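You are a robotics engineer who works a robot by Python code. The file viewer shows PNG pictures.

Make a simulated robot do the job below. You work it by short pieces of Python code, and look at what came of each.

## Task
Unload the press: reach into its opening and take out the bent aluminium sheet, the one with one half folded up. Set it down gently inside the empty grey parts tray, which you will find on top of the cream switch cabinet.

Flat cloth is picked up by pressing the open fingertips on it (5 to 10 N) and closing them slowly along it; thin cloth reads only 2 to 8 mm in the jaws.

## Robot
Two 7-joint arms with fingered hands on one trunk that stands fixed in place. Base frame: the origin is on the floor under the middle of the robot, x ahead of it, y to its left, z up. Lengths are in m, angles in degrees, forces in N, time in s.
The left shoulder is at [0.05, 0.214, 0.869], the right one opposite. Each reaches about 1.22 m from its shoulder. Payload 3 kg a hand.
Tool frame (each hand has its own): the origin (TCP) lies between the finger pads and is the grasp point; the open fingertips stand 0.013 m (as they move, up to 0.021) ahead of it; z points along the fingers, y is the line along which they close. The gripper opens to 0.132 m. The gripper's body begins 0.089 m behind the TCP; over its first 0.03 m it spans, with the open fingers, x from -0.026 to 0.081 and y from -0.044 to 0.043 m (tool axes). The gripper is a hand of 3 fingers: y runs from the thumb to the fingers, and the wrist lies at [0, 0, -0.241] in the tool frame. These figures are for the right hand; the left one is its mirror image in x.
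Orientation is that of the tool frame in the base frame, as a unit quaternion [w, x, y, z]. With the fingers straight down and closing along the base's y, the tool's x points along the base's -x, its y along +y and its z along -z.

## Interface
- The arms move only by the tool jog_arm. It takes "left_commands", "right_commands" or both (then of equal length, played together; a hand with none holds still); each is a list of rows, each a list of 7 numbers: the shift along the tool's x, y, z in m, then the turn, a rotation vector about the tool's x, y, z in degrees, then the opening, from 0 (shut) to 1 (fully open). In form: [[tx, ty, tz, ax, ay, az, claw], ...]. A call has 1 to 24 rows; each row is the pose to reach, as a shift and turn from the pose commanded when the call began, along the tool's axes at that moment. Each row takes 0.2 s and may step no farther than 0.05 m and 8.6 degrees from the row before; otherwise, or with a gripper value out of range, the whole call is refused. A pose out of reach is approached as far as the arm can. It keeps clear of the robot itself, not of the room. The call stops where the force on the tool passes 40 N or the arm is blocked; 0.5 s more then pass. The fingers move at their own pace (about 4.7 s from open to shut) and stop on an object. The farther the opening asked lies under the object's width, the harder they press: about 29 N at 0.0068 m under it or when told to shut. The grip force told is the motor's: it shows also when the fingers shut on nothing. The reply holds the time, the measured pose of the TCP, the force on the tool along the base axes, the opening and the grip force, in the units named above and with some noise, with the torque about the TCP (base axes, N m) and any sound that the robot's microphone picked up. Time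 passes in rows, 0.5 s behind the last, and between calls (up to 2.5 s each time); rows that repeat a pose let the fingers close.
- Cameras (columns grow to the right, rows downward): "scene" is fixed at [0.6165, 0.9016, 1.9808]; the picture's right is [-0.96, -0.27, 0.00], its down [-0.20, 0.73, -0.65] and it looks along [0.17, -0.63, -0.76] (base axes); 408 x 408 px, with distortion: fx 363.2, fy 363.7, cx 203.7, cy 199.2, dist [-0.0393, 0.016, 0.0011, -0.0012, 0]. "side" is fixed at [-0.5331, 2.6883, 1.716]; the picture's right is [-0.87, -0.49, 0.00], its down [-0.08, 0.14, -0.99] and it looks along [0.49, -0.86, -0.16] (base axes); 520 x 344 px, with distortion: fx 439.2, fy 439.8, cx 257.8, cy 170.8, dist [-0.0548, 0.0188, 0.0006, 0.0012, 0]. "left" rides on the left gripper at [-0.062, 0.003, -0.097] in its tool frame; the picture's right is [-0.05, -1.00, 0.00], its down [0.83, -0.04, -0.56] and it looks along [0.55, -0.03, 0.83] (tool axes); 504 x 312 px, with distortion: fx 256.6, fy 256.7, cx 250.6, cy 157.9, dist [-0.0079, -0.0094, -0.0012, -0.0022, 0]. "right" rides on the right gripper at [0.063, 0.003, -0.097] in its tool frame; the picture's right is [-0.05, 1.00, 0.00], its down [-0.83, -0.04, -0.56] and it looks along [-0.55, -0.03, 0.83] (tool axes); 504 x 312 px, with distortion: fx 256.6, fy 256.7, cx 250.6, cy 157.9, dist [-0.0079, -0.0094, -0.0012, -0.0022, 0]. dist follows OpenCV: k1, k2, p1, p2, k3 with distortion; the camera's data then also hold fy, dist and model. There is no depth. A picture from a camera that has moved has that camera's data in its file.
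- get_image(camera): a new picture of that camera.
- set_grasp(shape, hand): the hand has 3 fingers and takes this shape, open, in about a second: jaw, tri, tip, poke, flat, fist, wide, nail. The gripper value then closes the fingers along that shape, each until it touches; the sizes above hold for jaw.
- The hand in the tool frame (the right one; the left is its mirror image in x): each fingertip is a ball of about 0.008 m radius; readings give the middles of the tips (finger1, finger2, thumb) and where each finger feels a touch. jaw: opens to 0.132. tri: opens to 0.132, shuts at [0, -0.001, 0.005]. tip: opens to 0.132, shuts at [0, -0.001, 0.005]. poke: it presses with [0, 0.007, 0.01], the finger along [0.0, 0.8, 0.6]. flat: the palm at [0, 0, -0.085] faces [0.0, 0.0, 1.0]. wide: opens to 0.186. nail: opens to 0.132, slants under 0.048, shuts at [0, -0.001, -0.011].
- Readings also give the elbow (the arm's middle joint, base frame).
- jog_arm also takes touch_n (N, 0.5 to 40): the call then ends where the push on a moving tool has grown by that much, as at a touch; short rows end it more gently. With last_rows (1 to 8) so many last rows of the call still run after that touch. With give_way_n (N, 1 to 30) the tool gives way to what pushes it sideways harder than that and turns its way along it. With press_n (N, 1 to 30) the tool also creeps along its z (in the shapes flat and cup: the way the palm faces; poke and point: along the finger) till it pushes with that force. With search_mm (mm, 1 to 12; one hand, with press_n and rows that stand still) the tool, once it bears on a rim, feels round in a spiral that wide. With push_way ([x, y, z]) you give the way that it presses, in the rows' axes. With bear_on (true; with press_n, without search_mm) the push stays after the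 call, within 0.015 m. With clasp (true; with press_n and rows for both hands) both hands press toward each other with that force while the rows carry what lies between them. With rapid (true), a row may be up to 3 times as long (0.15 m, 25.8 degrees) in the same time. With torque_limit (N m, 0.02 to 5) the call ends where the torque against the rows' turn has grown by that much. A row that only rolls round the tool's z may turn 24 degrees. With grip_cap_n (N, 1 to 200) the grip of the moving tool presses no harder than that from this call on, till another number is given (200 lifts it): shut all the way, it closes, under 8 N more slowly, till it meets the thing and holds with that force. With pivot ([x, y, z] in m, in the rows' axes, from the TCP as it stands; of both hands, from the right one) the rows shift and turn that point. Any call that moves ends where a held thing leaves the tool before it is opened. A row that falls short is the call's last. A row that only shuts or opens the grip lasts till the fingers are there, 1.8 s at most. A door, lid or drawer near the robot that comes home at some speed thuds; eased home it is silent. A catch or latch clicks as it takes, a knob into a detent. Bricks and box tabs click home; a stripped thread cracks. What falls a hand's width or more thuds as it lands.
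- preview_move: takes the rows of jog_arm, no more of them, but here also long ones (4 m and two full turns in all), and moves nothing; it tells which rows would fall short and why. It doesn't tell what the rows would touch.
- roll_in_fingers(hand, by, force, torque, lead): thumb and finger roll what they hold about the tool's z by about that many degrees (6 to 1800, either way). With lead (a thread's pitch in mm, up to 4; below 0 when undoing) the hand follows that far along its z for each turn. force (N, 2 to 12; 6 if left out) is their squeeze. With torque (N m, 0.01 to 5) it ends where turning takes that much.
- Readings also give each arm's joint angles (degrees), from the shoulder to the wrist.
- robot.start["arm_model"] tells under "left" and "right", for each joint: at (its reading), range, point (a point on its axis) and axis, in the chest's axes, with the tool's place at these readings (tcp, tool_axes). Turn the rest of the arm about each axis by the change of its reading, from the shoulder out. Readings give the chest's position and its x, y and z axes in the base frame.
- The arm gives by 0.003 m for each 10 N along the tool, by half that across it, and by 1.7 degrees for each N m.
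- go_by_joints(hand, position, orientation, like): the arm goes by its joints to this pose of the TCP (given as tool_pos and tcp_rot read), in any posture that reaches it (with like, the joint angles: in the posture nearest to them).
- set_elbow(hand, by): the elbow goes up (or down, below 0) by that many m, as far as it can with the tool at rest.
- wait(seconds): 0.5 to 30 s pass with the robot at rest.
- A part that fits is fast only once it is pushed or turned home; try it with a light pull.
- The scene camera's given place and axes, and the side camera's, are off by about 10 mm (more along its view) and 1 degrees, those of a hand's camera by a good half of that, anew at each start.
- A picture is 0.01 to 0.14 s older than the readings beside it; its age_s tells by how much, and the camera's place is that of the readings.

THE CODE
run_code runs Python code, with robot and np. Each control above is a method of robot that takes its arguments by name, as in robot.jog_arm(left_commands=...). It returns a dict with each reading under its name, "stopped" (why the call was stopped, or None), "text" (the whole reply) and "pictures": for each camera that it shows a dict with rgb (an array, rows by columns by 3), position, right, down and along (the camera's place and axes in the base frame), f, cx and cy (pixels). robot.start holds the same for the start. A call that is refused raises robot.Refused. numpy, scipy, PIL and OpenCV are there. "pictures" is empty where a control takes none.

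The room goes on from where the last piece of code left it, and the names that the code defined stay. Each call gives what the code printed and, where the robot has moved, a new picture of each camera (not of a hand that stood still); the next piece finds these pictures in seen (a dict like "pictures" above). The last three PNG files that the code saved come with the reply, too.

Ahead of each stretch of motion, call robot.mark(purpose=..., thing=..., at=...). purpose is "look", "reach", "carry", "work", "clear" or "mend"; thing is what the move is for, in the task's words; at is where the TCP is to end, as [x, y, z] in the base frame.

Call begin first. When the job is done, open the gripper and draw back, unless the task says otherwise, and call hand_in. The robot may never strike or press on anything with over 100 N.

Request:
begin()

```text
The code runs in /workdir/runs/start0.
time: 0.0
left_tool_pos: [0.5595, 0.2151, 1.1586]
left_tcp_rot: [0.0, 0.0, 1.0, 0.0]
left_wrist_force: [0.4, -0.7, -0.3]
left_moment: [-0.01, -0.03, 0.02]
left_finger_gap: 0.1317
left_finger_force: 0.0
left_shape: jaw
left_fingertips: [[-0.0118, 0.074, 0.0046], [0.0124, 0.0729, 0.0051], [-0.0009, -0.0747, 0.0045]]
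left_joint angles: [4.2, 5.9, -2.5, 15.4, 4.9, 33.6, 88.2]
left_elbow: [0.3103, 0.2063, 1.4646]
right_tool_pos: [0.558, -0.2136, 1.1591]
right_tcp_rot: [0.001, 0.001, 1.0, 0.001]
right_wrist_force: [-0.5, 0.6, -0.4]
right_moment: [0.03, -0.01, 0.02]
right_finger_gap: 0.132
right_finger_force: 0.0
right_shape: jaw
right_fingertips: [[0.0119, 0.0745, 0.0047], [-0.0121, 0.0738, 0.0052], [0.0005, -0.0748, 0.0042]]
right_joint angles: [-5.4, 5.9, 3.2, 15.3, -6.2, 33.6, -87.7]
right_elbow: [0.307, -0.2245, 1.4691]
chest position: [-0.0024, -0.0003, 0.9537]
chest axes: [[1.0, 0.0, 0.0], [0.0, 1.0, 0.0], [0.0, 0.0, 1.0]]
at 0 s; pictures: scene, right, left, side
```

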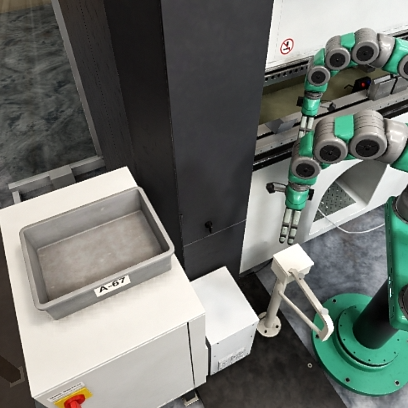

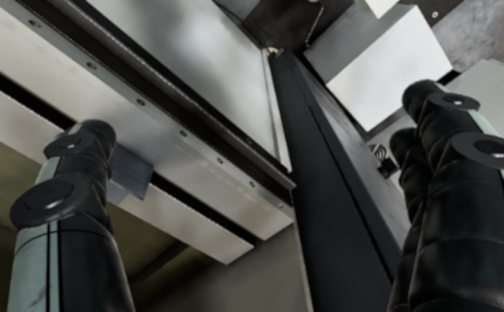

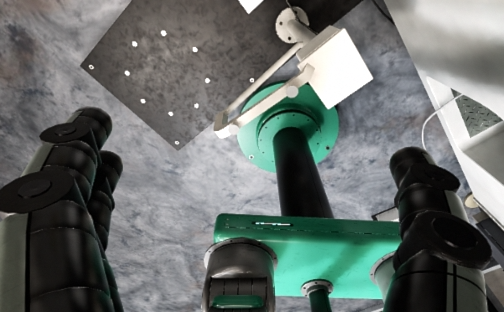

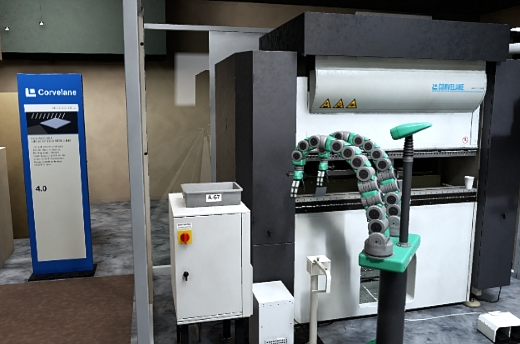

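```python
from PIL import Image
import cv2, json
P=robot.start['pictures']
for k,p in P.items():
    print(k,{a:(b if a!='rgb' else b.shape) for a,b in p.items()})
print(robot.start.keys())
print(robot.start['arm_model'])
def up(p,name,box=None,s=3):
    im=Image.fromarray(p['rgb'])
    if box: im=im.crop(box)
    im=im.resize((int(im.width*s),int(im.height*s)),Image.BICUBIC); im.save(name)
up(P['scene'],'a.png',s=3)
up(P['right'],'b.png',s=3)
up(P['side'],'c.png',(160,90,500,344),s=4)
```

```text
scene {'position': array([0.6165, 0.9016, 1.9808]), 'right': array([-0.9635, -0.2676,  0.    ]), 'down': array([-0.2029,  0.7306, -0.6519]), 'along': array([ 0.1744, -0.6282, -0.7583]), 'f': 363.2, 'cx': 203.7, 'cy': 199.2, 'fy': 363.7, 'dist': array([-0.0393,  0.016 ,  0.0011, -0.0012,  0.    ]), 'model': 'radial', 'age_s': 0.028, 'rgb': (408, 408, 3)}
right {'position': array([ 0.4951, -0.2101,  1.2564]), 'right': array([0.0513, 0.9986, 0.0016]), 'down': array([ 0.8302, -0.0435,  0.5556]), 'along': array([ 0.555 , -0.0272, -0.8315]), 'f': 256.6, 'cx': 250.6, 'cy': 157.9, 'fy': 256.7, 'dist': array([-0.0079, -0.0094, -0.0012, -0.0022,  0.    ]), 'model': 'radial', 'age_s': 0.034, 'rgb': (312, 504, 3)}
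left {'position': array([0.6205, 0.2171, 1.2565]), 'right': array([ 5.220e-02, -9.987e-01, -6.000e-04]), 'down': array([-0.8307, -0.0438,  0.555 ]), 'along': array([-0.5542, -0.0285, -0.8319]), 'f': 256.6, 'cx': 250.6, 'cy': 157.9, 'fy': 256.7, 'dist': array([-0.0079, -0.0094, -0.0012, -0.0022,  0.    ]), 'model': 'radial', 'age_s': 0.046, 'rgb': (312, 504, 3)}
side {'position': array([-0.5331,  2.6883,  1.716 ]), 'right': array([-0.8707, -0.4917,  0.    ]), 'down': array([-0.0765,  0.1354, -0.9878]), 'along': array([ 0.4858, -0.8601, -0.1555]), 'f': 439.2, 'cx': 257.8, 'cy': 170.8, 'fy': 439.8, 'dist': array([-0.0548,  0.0188,  0.0006,  0.0012,  0.    ]), 'model': 'radial', 'age_s': 0.024, 'rgb': (344, 520, 3)}
dict_keys(['stopped', 'text', 'time', 'left_tool_pos', 'left_tcp_rot', 'left_wrist_force', 'left_moment', 'left_finger_gap', 'left_finger_force', 'left_shape', 'left_fingertips', 'left_joint angles', 'left_elbow', 'right_tool_pos', 'right_tcp_rot', 'right_wrist_force', 'right_moment', 'right_finger_gap', 'right_finger_force', 'right_shape', 'right_fingertips', 'right_joint angles', 'right_elbow', 'chest position', 'chest axes', 'pictures', 'arm_model'])
{'left': {'at': [4.24, 5.87, -2.54, 15.37, 4.92, 33.61, 88.22], 'range': [[-141.0, 141.0], [-24.0, 37.0], [-36.0, 36.0], [-17.0, 37.0], [-164.0, 164.0], [-39.0, 39.0], [-172.0, 172.0]], 'point': [[0.05, 0.2138, -0.085], [0.0731, 0.2155, 0.1495], [0.1191, 0.2155, 0.2939], [0.3087, 0.206, 0.5125], [0.3831, 0.2083, 0.5267], [0.5591, 0.2138, 0.4466], [0.559, 0.2137, 0.3866]], 'axis': [[0.0, 0.0, 1.0], [-0.222, 2.9918, 0.0], [-1.9009, -0.141, 0.6054], [-0.1881, 3.9813, 0.3369], [-0.9818, -0.0305, -0.1875], [-0.0932, 2.9986, 0.0], [0.0001, 0.0, 1.0]], 'slides': [False, False, False, False, False, False, False], 'tcp': [0.559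, 0.2137, 0.2052], 'tool_axes': [[-1.0, 0.0, 0.0001], [0.0, 1.0, 0.0], [-0.0001, 0.0, -1.0]]}, 'right': {'at': [-5.38, 5.85, 3.21, 15.35, -6.23, 33.63, -87.74], 'range': [[-141.0, 141.0], [-24.0, 37.0], [-36.0, 36.0], [-17.0, 37.0], [-164.0, 164.0], [-39.0, 39.0], [-172.0, 172.0]], 'point': [[0.05, -0.2137, -0.085], [0.073, -0.2116, 0.1495], [0.1189, -0.2115, 0.2939], [0.3087, -0.2236, 0.5123], [0.3831, -0.2207, 0.5266], [0.559, -0.2138, 0.4465], [0.559, -0.2138, 0.3865]], 'axis': [[0.0, 0.0, -1.0], [-0.2813, 2.9868, 0.0], [1.8984, 0.1788, -0.6035], [-0.2383, 3.97, 0.4269], [0.9813, 0.0386, 0.1888], [-0.1179, 2.9977, 0.0002], [0.0, 0.0001, -1.0]], 'slides': [False, False, False, False, False, False, False], 'tcp': [0.559, -0.2137, 0.2052], 'tool_axes': [[-1.0, 0.0001, 0.0], [0.0001, 1.0, 0.0001], [0.0, 0.0001, -1.0]]}}
at 0 s; pictures: a.png, b.png, c.png
```

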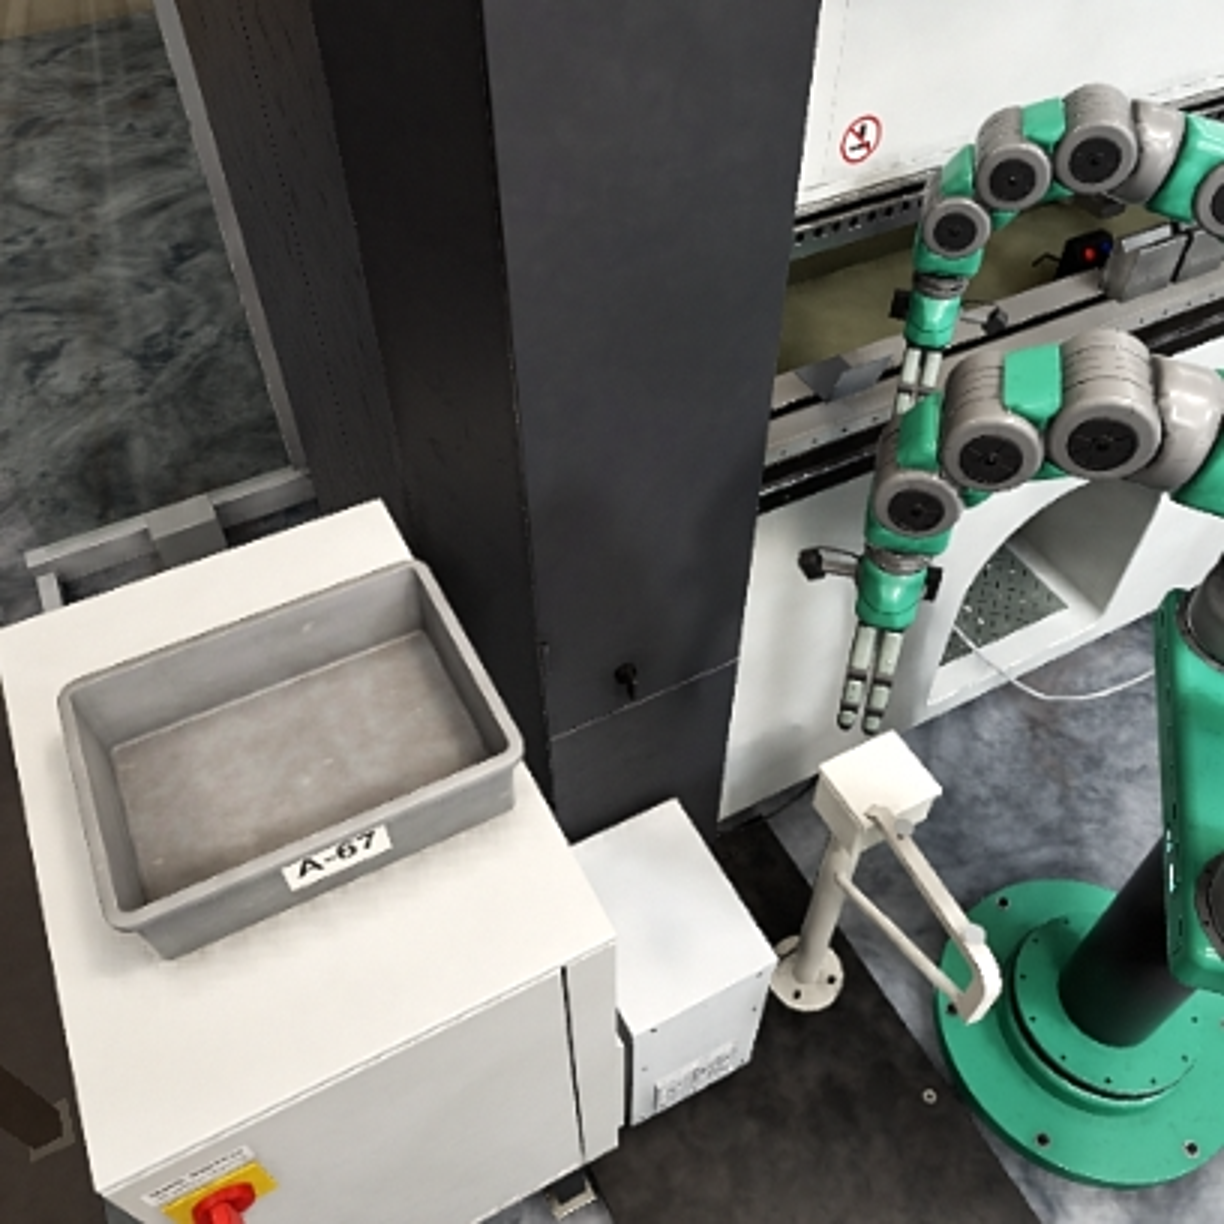

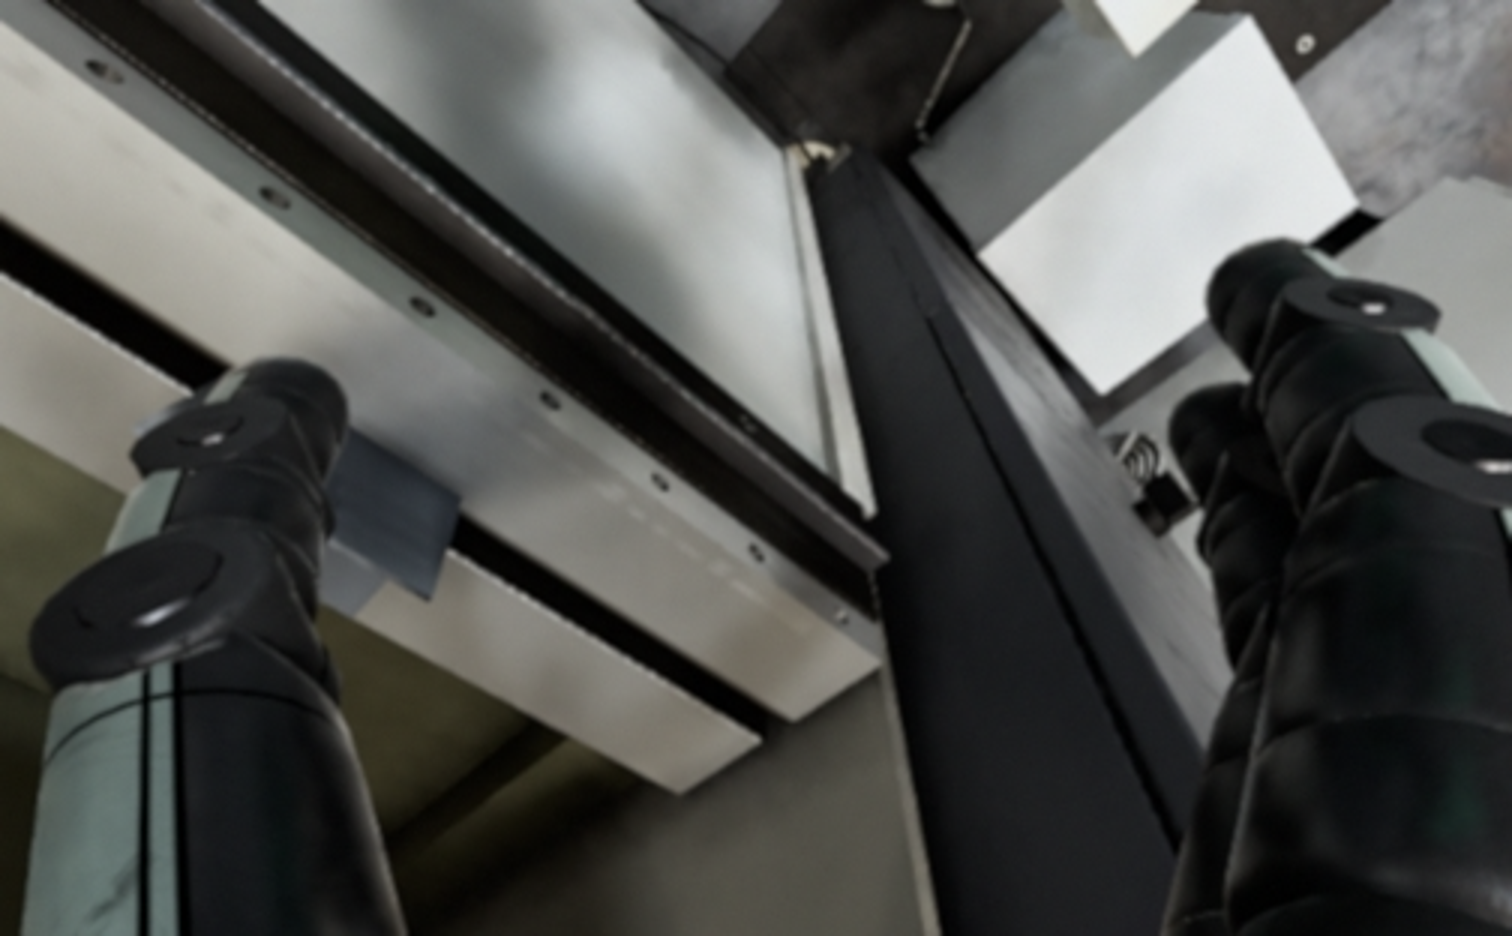

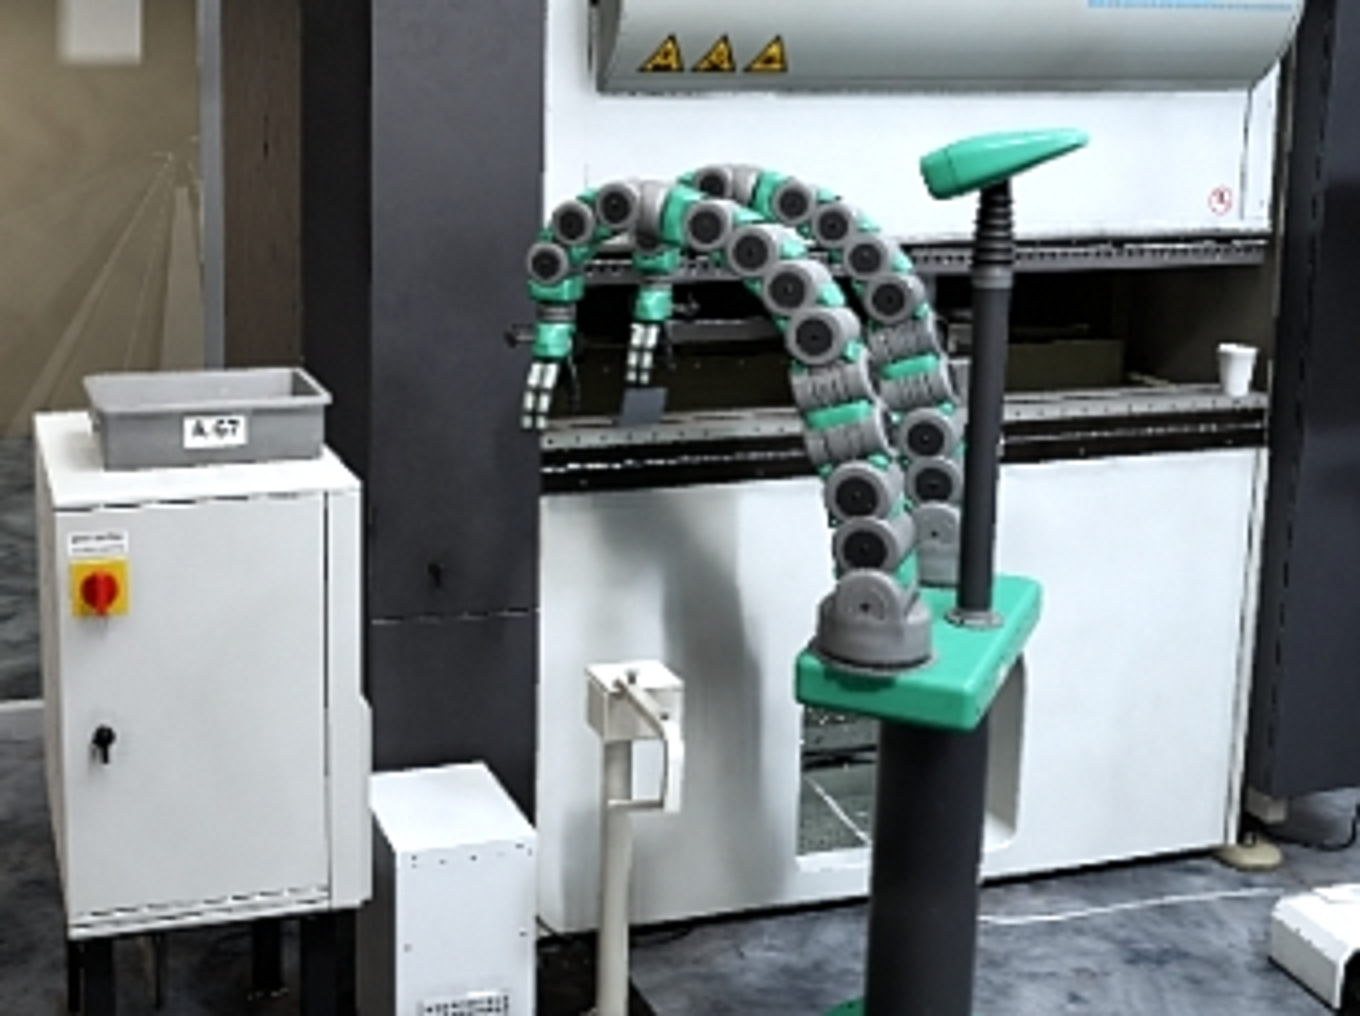

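```python
def avg(cam,n=6):
    ps=[robot.get_image(camera=cam)['pictures'][cam] for i in range(n)]
    p=dict(ps[-1]); p['rgb']=np.mean([q['rgb'].astype(float) for q in ps],0).round().astype(np.uint8)
    for k in ['position','right','down','along']: p[k]=np.mean([q[k] for q in ps],0)
    return p
A={c:avg(c) for c in ['scene','side','right','left']}
def K(p): return np.array([[p['f'],0,p['cx']],[0,p['fy'],p['cy']],[0,0,1]])
def Rm(p): return np.array([p['right'],p['down'],p['along']])
def ray(p,uv):
    x=cv2.undistortPoints(np.array([[uv]],float),K(p),p['dist']).ravel()
    d=Rm(p).T@np.array([x[0],x[1],1]); return np.array(p['position']),d/np.linalg.norm(d)
def proj(p,X):
    X=np.atleast_2d(X).astype(float); c=(X-p['position'])@Rm(p).T
    return cv2.projectPoints(c,np.zeros(3),np.zeros(3),K(p),p['dist'])[0].reshape(-1,2)
def tri(*obs):
    Am=np.zeros((3,3));b=np.zeros(3);rs=[ray(p,uv) for p,uv in obs]
    for o,d in rs:
        M=np.eye(3)-np.outer(d,d);Am+=M;b+=M@o
    X=np.linalg.solve(Am,b)
    return X.round(4),[round(float(np.linalg.norm(np.cross(X-o,d))),4) for o,d in rs]
def onz(p,uv,z):
    o,d=ray(p,uv); return (o+d*(z-o[2])/d[2]).round(4)
from PIL import ImageDraw
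def crop(p,name,box,s,step=10,gamma=1.0,pts=None):
    a=(255*(p['rgb']/255.)**gamma).astype(np.uint8)
    im=Image.fromarray(a).crop(box); im=im.resize((im.width*s,im.height*s),Image.BICUBIC)
    d=ImageDraw.Draw(im)
    for u in range((box[0]//step+1)*step,box[2],step):
        x=(u-box[0]+.5)*s; d.line([(x,0),(x,8)],fill=(255,255,0)); d.text((x+2,8),str(u),fill=(255,0,0))
        for v in range((box[1]//step+1)*step,box[3],step):
            y=(v-box[1]+.5)*s; d.ellipse([x-1,y-1,x+1,y+1],fill=(255,255,0))
    for v in range((box[1]//step+1)*step,box[3],step):
        y=(v-box[1]+.5)*s; d.line([(0,y),(8,y)],fill=(255,255,0)); d.text((10,y-4),str(v),fill=(255,0,0))
    if pts is not None:
        for u,v in proj(p,pts):
            x=(u-box[0]+.5)*s;y=(v-box[1]+.5)*s; d.ellipse([x-3,y-3,x+3,y+3],outline=(255,0,255))
    im.save(name)
crop(A['scene'],'a.png',(245,60,345,180),10,gamma=.8)
crop(A['side'],'b.png',(280,145,370,225),12,gamma=.7)
crop(A['right'],'c.png',(20,100,190,230),7,gamma=.8)
```

```text
at 0 s; pictures: a.png, b.png, c.png
```

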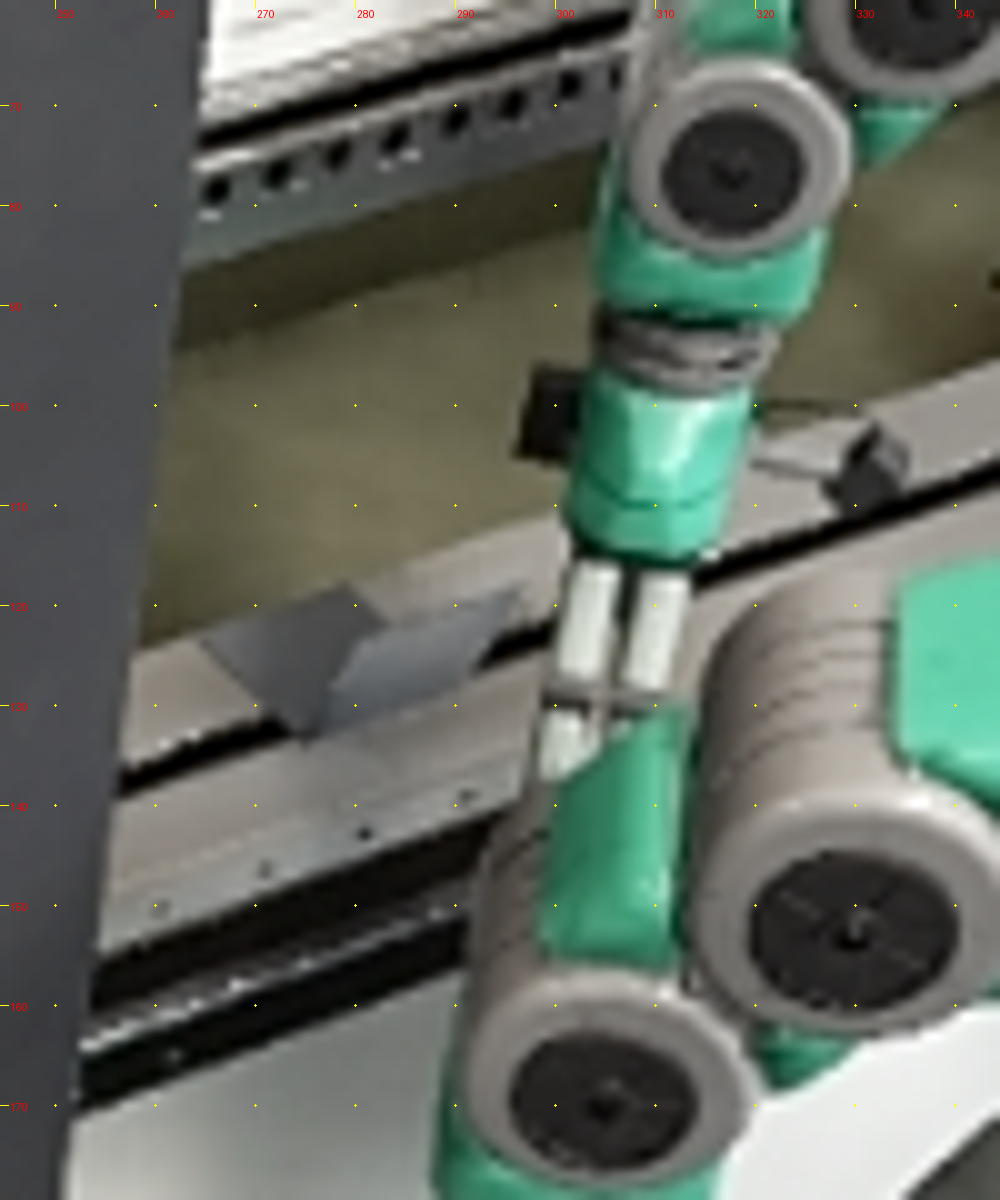

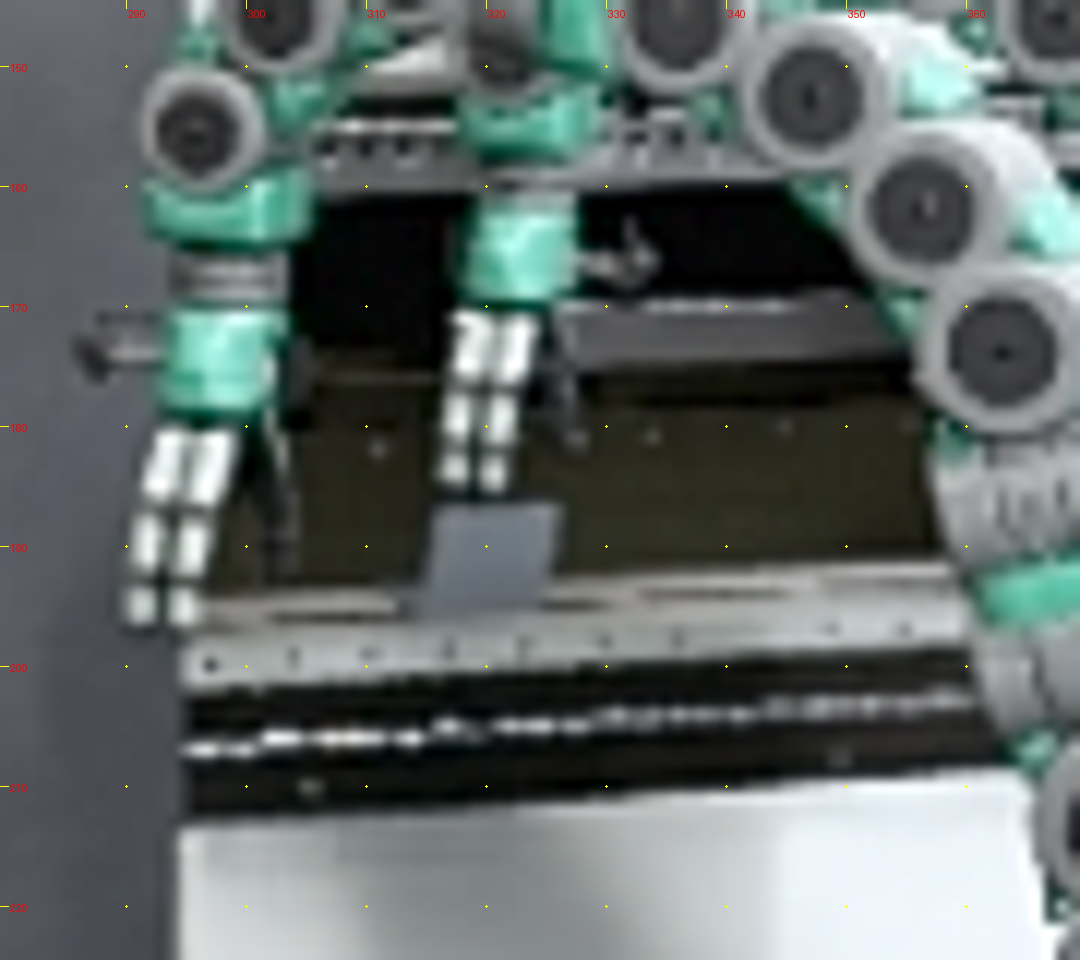

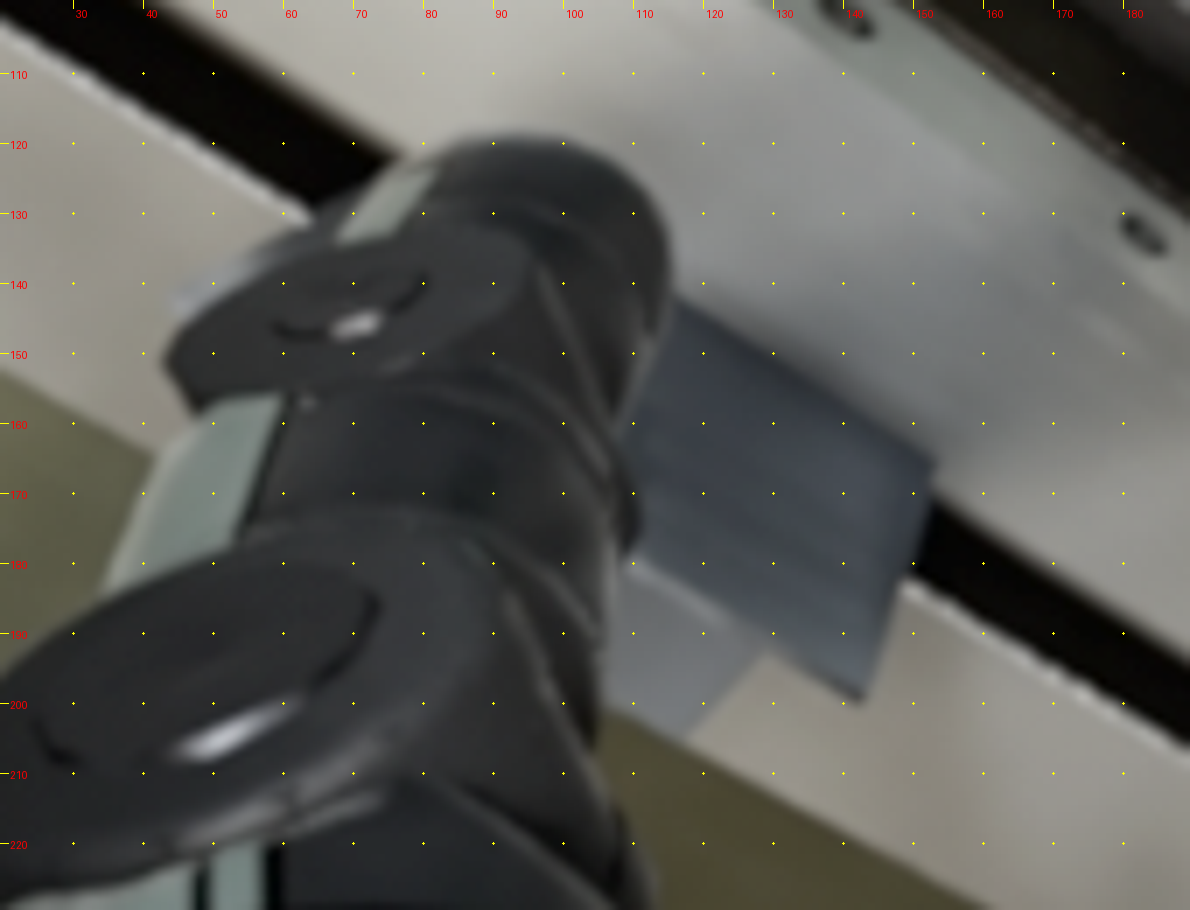

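```python
S,D,Rr,L=A['scene'],A['side'],A['right'],A['left']
print('topL',tri((S,(279.7,123.7)),(Rr,(142.5,200)),(D,(315.5,186.7))), tri((S,(279.7,123.7)),(Rr,(142.5,200))))
print('topR',tri((S,(297,118)),(Rr,(44,142)),(D,(326.3,186.3))),tri((S,(297,118)),(Rr,(44,142))))
print('foldL',tri((S,(275.5,133.3)),(Rr,(153,166)),(D,(314,196))),tri((S,(275.5,133.3)),(Rr,(153,166))))
print('backL',tri((S,(264.5,123.5)),(Rr,(117.5,205))))
# check calibration with fingertips
from scipy.spatial.transform import Rotation as Ro
def Rq(q): return Ro.from_quat([q[1],q[2],q[3],q[0]]).as_matrix()
st=robot.start
for h in ['left','right']:
    T=np.array(st[h+'_tool_pos'])+np.array(st[h+'_fingertips'])@Rq(st[h+'_tcp_rot']).T
    print(h,proj(S,T).round(1).tolist(),proj(D,T).round(1).tolist())
crop(S,'a.png',(0,150,220,408),5,step=20)
crop(D,'b.png',(155,165,275,240),10)
crop(S,'c.png',(250,150,340,260),10)
```

```text
topL (array([ 0.6475, -0.3019,  1.0922]), [0.0119, 0.0097, 0.0167]) (array([ 0.6396, -0.3068,  1.0891]), [0.0062, 0.0062])
topR (array([ 0.5826, -0.349 ,  1.0981]), [0.0093, 0.0111, 0.0148]) (array([ 0.5769, -0.3585,  1.0932]), [0.0066, 0.0066])
foldL (array([ 0.661 , -0.32  ,  1.0212]), [0.0144, 0.0087, 0.0202]) (array([ 0.6495, -0.3219,  1.0249]), [0.0051, 0.0051])
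backL (array([ 0.7037, -0.3778,  1.025 ]), [0.0068, 0.0068])
left [[278.6, 235.6], [287.3, 237.3], [288.9, 197.3]] [[293.4, 194.7], [297.1, 195.1], [304.8, 190.6]]
right [[302.3, 140.0], [295.5, 138.8], [303.0, 114.7]] [[322.8, 183.7], [319.6, 183.4], [328.8, 180.2]]
at 0 s; pictures: a.png, b.png, c.png
```

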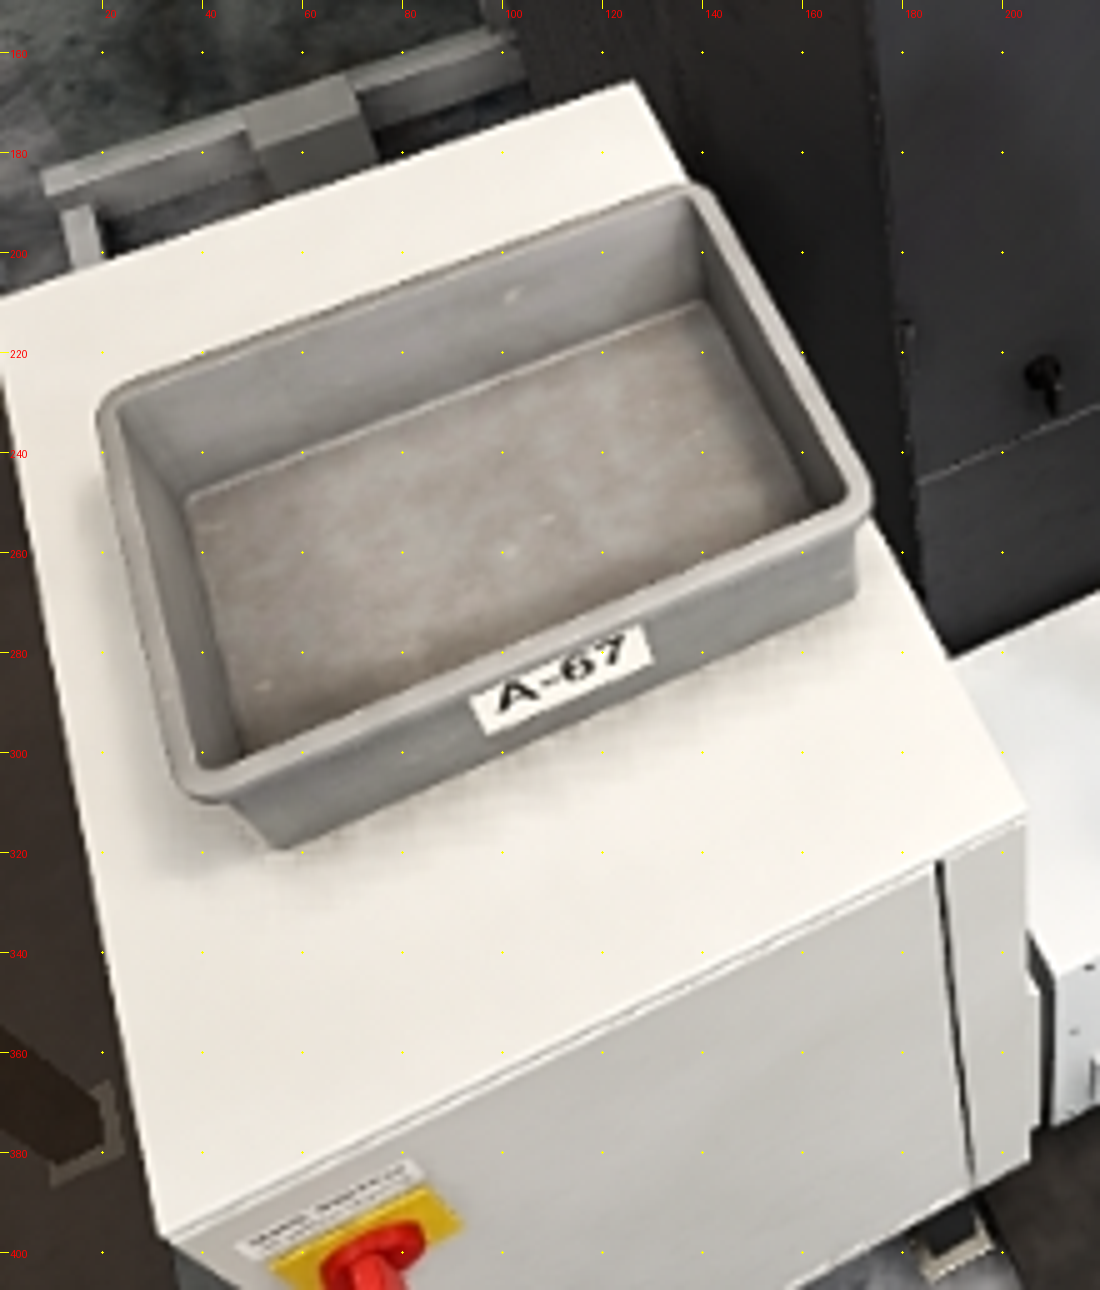

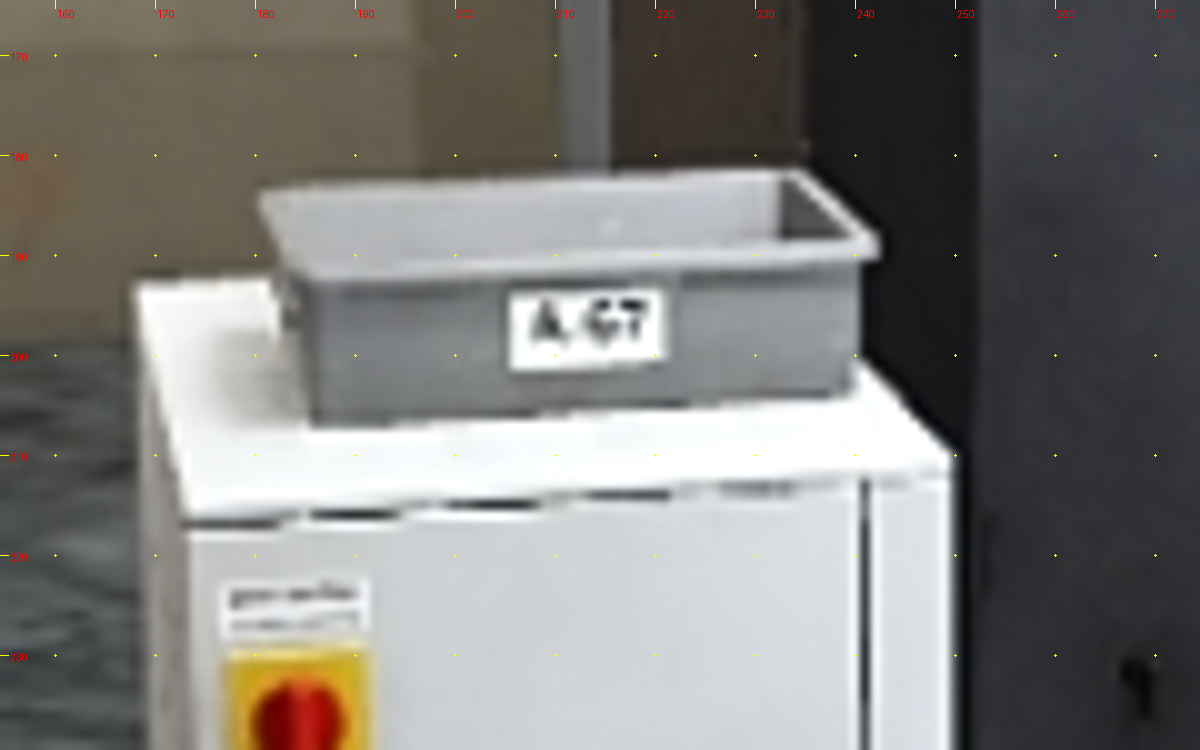

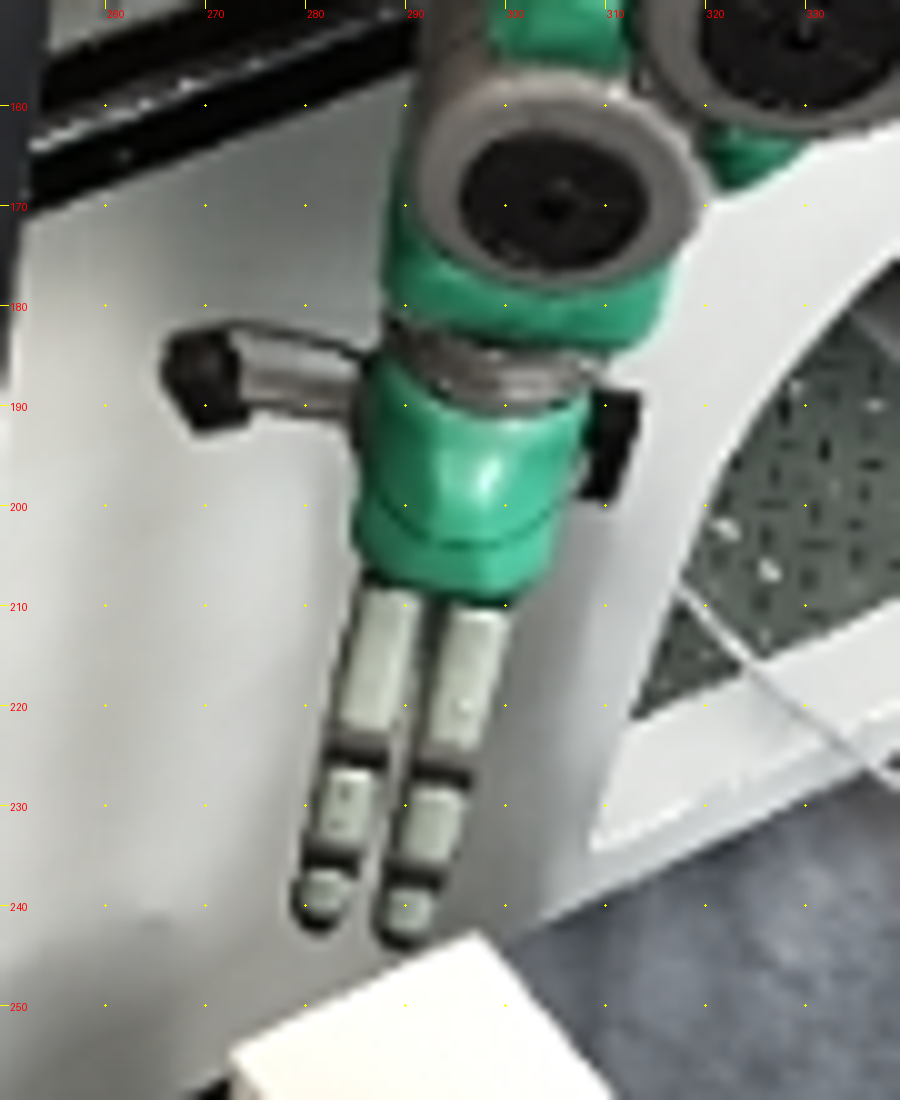

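```python
crop(L,'a.png',(200,0,400,150),6)
crop(S,'b.png',(180,230,340,390),7)
crop(Rr,'c.png',(290,0,504,150),6)
```

```text
at 0 s; pictures: a.png, b.png, c.png
```

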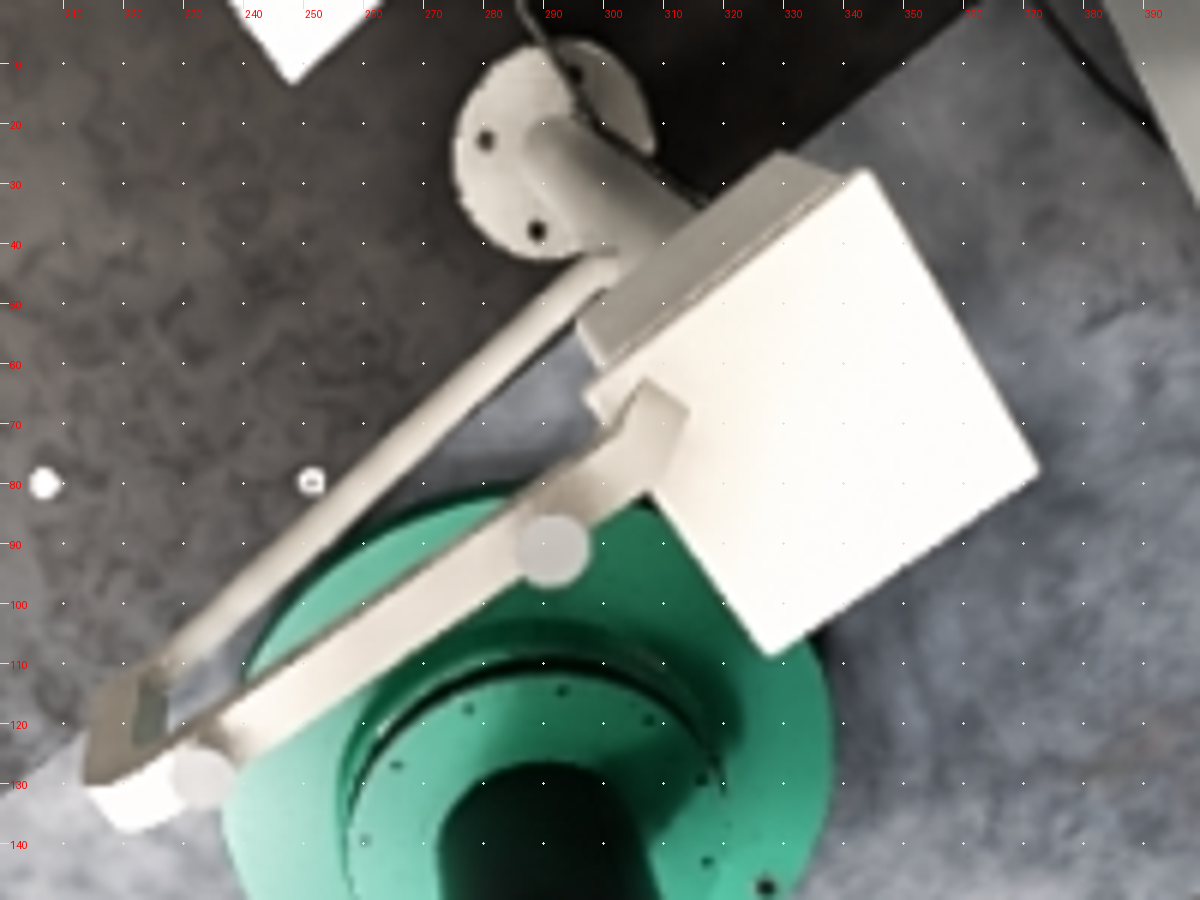

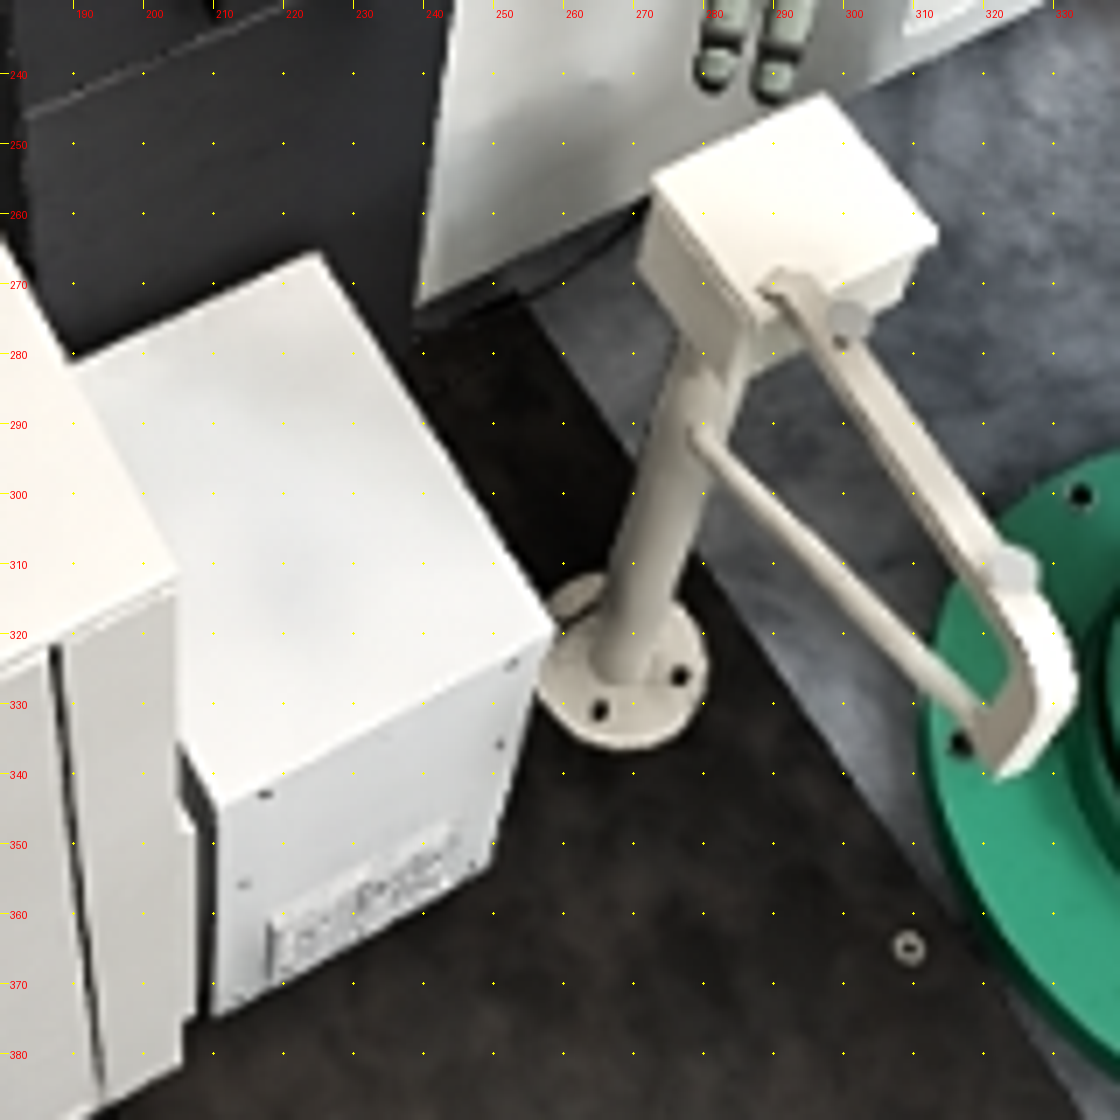

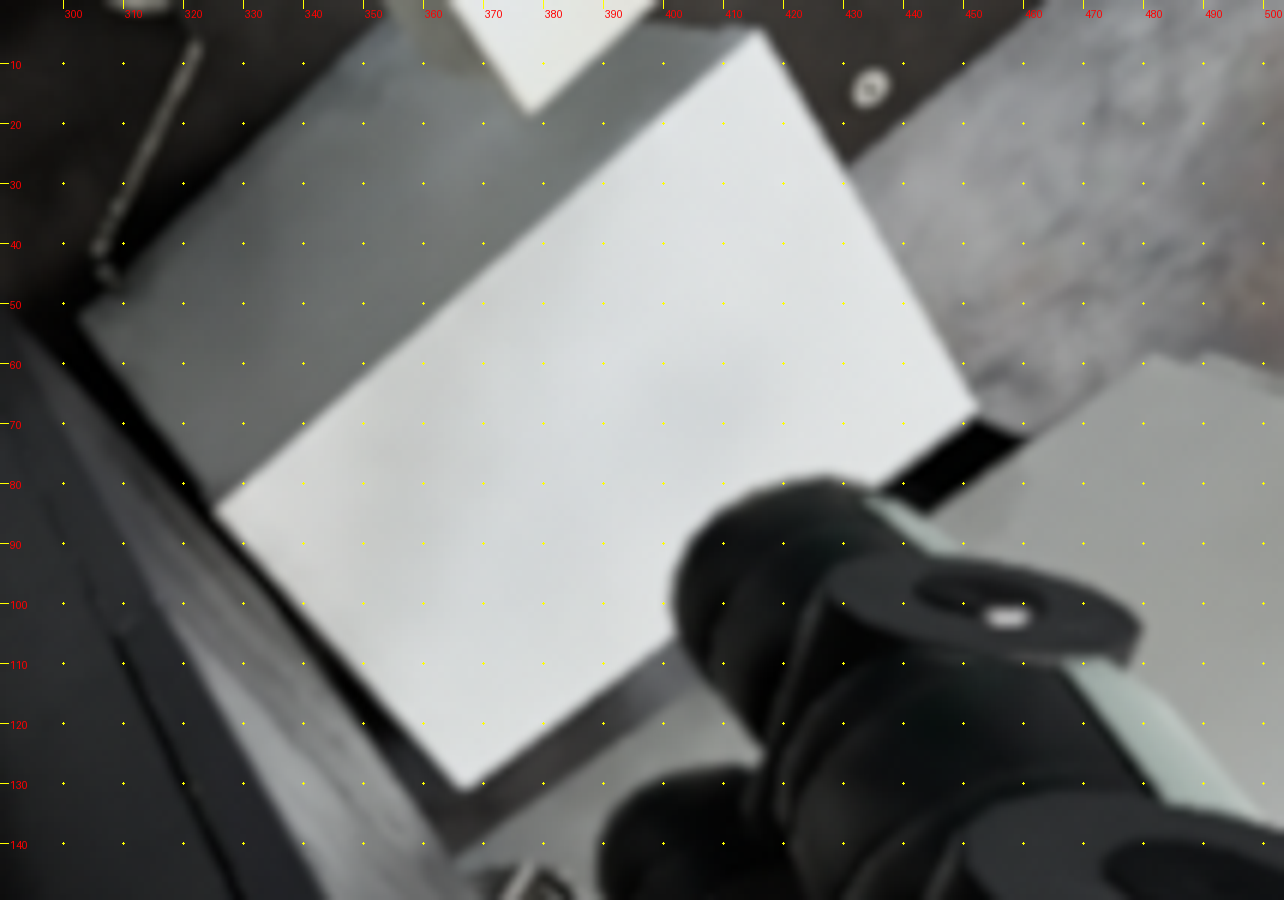

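```python
crop(D,'a.png',(240,240,350,344),10)
crop(Rr,'b.png',(150,100,330,290),6,gamma=.7)
crop(D,'c.png',(200,0,520,240),4,step=20,gamma=.7)
```

```text
at 0 s; pictures: a.png, b.png, c.png
```

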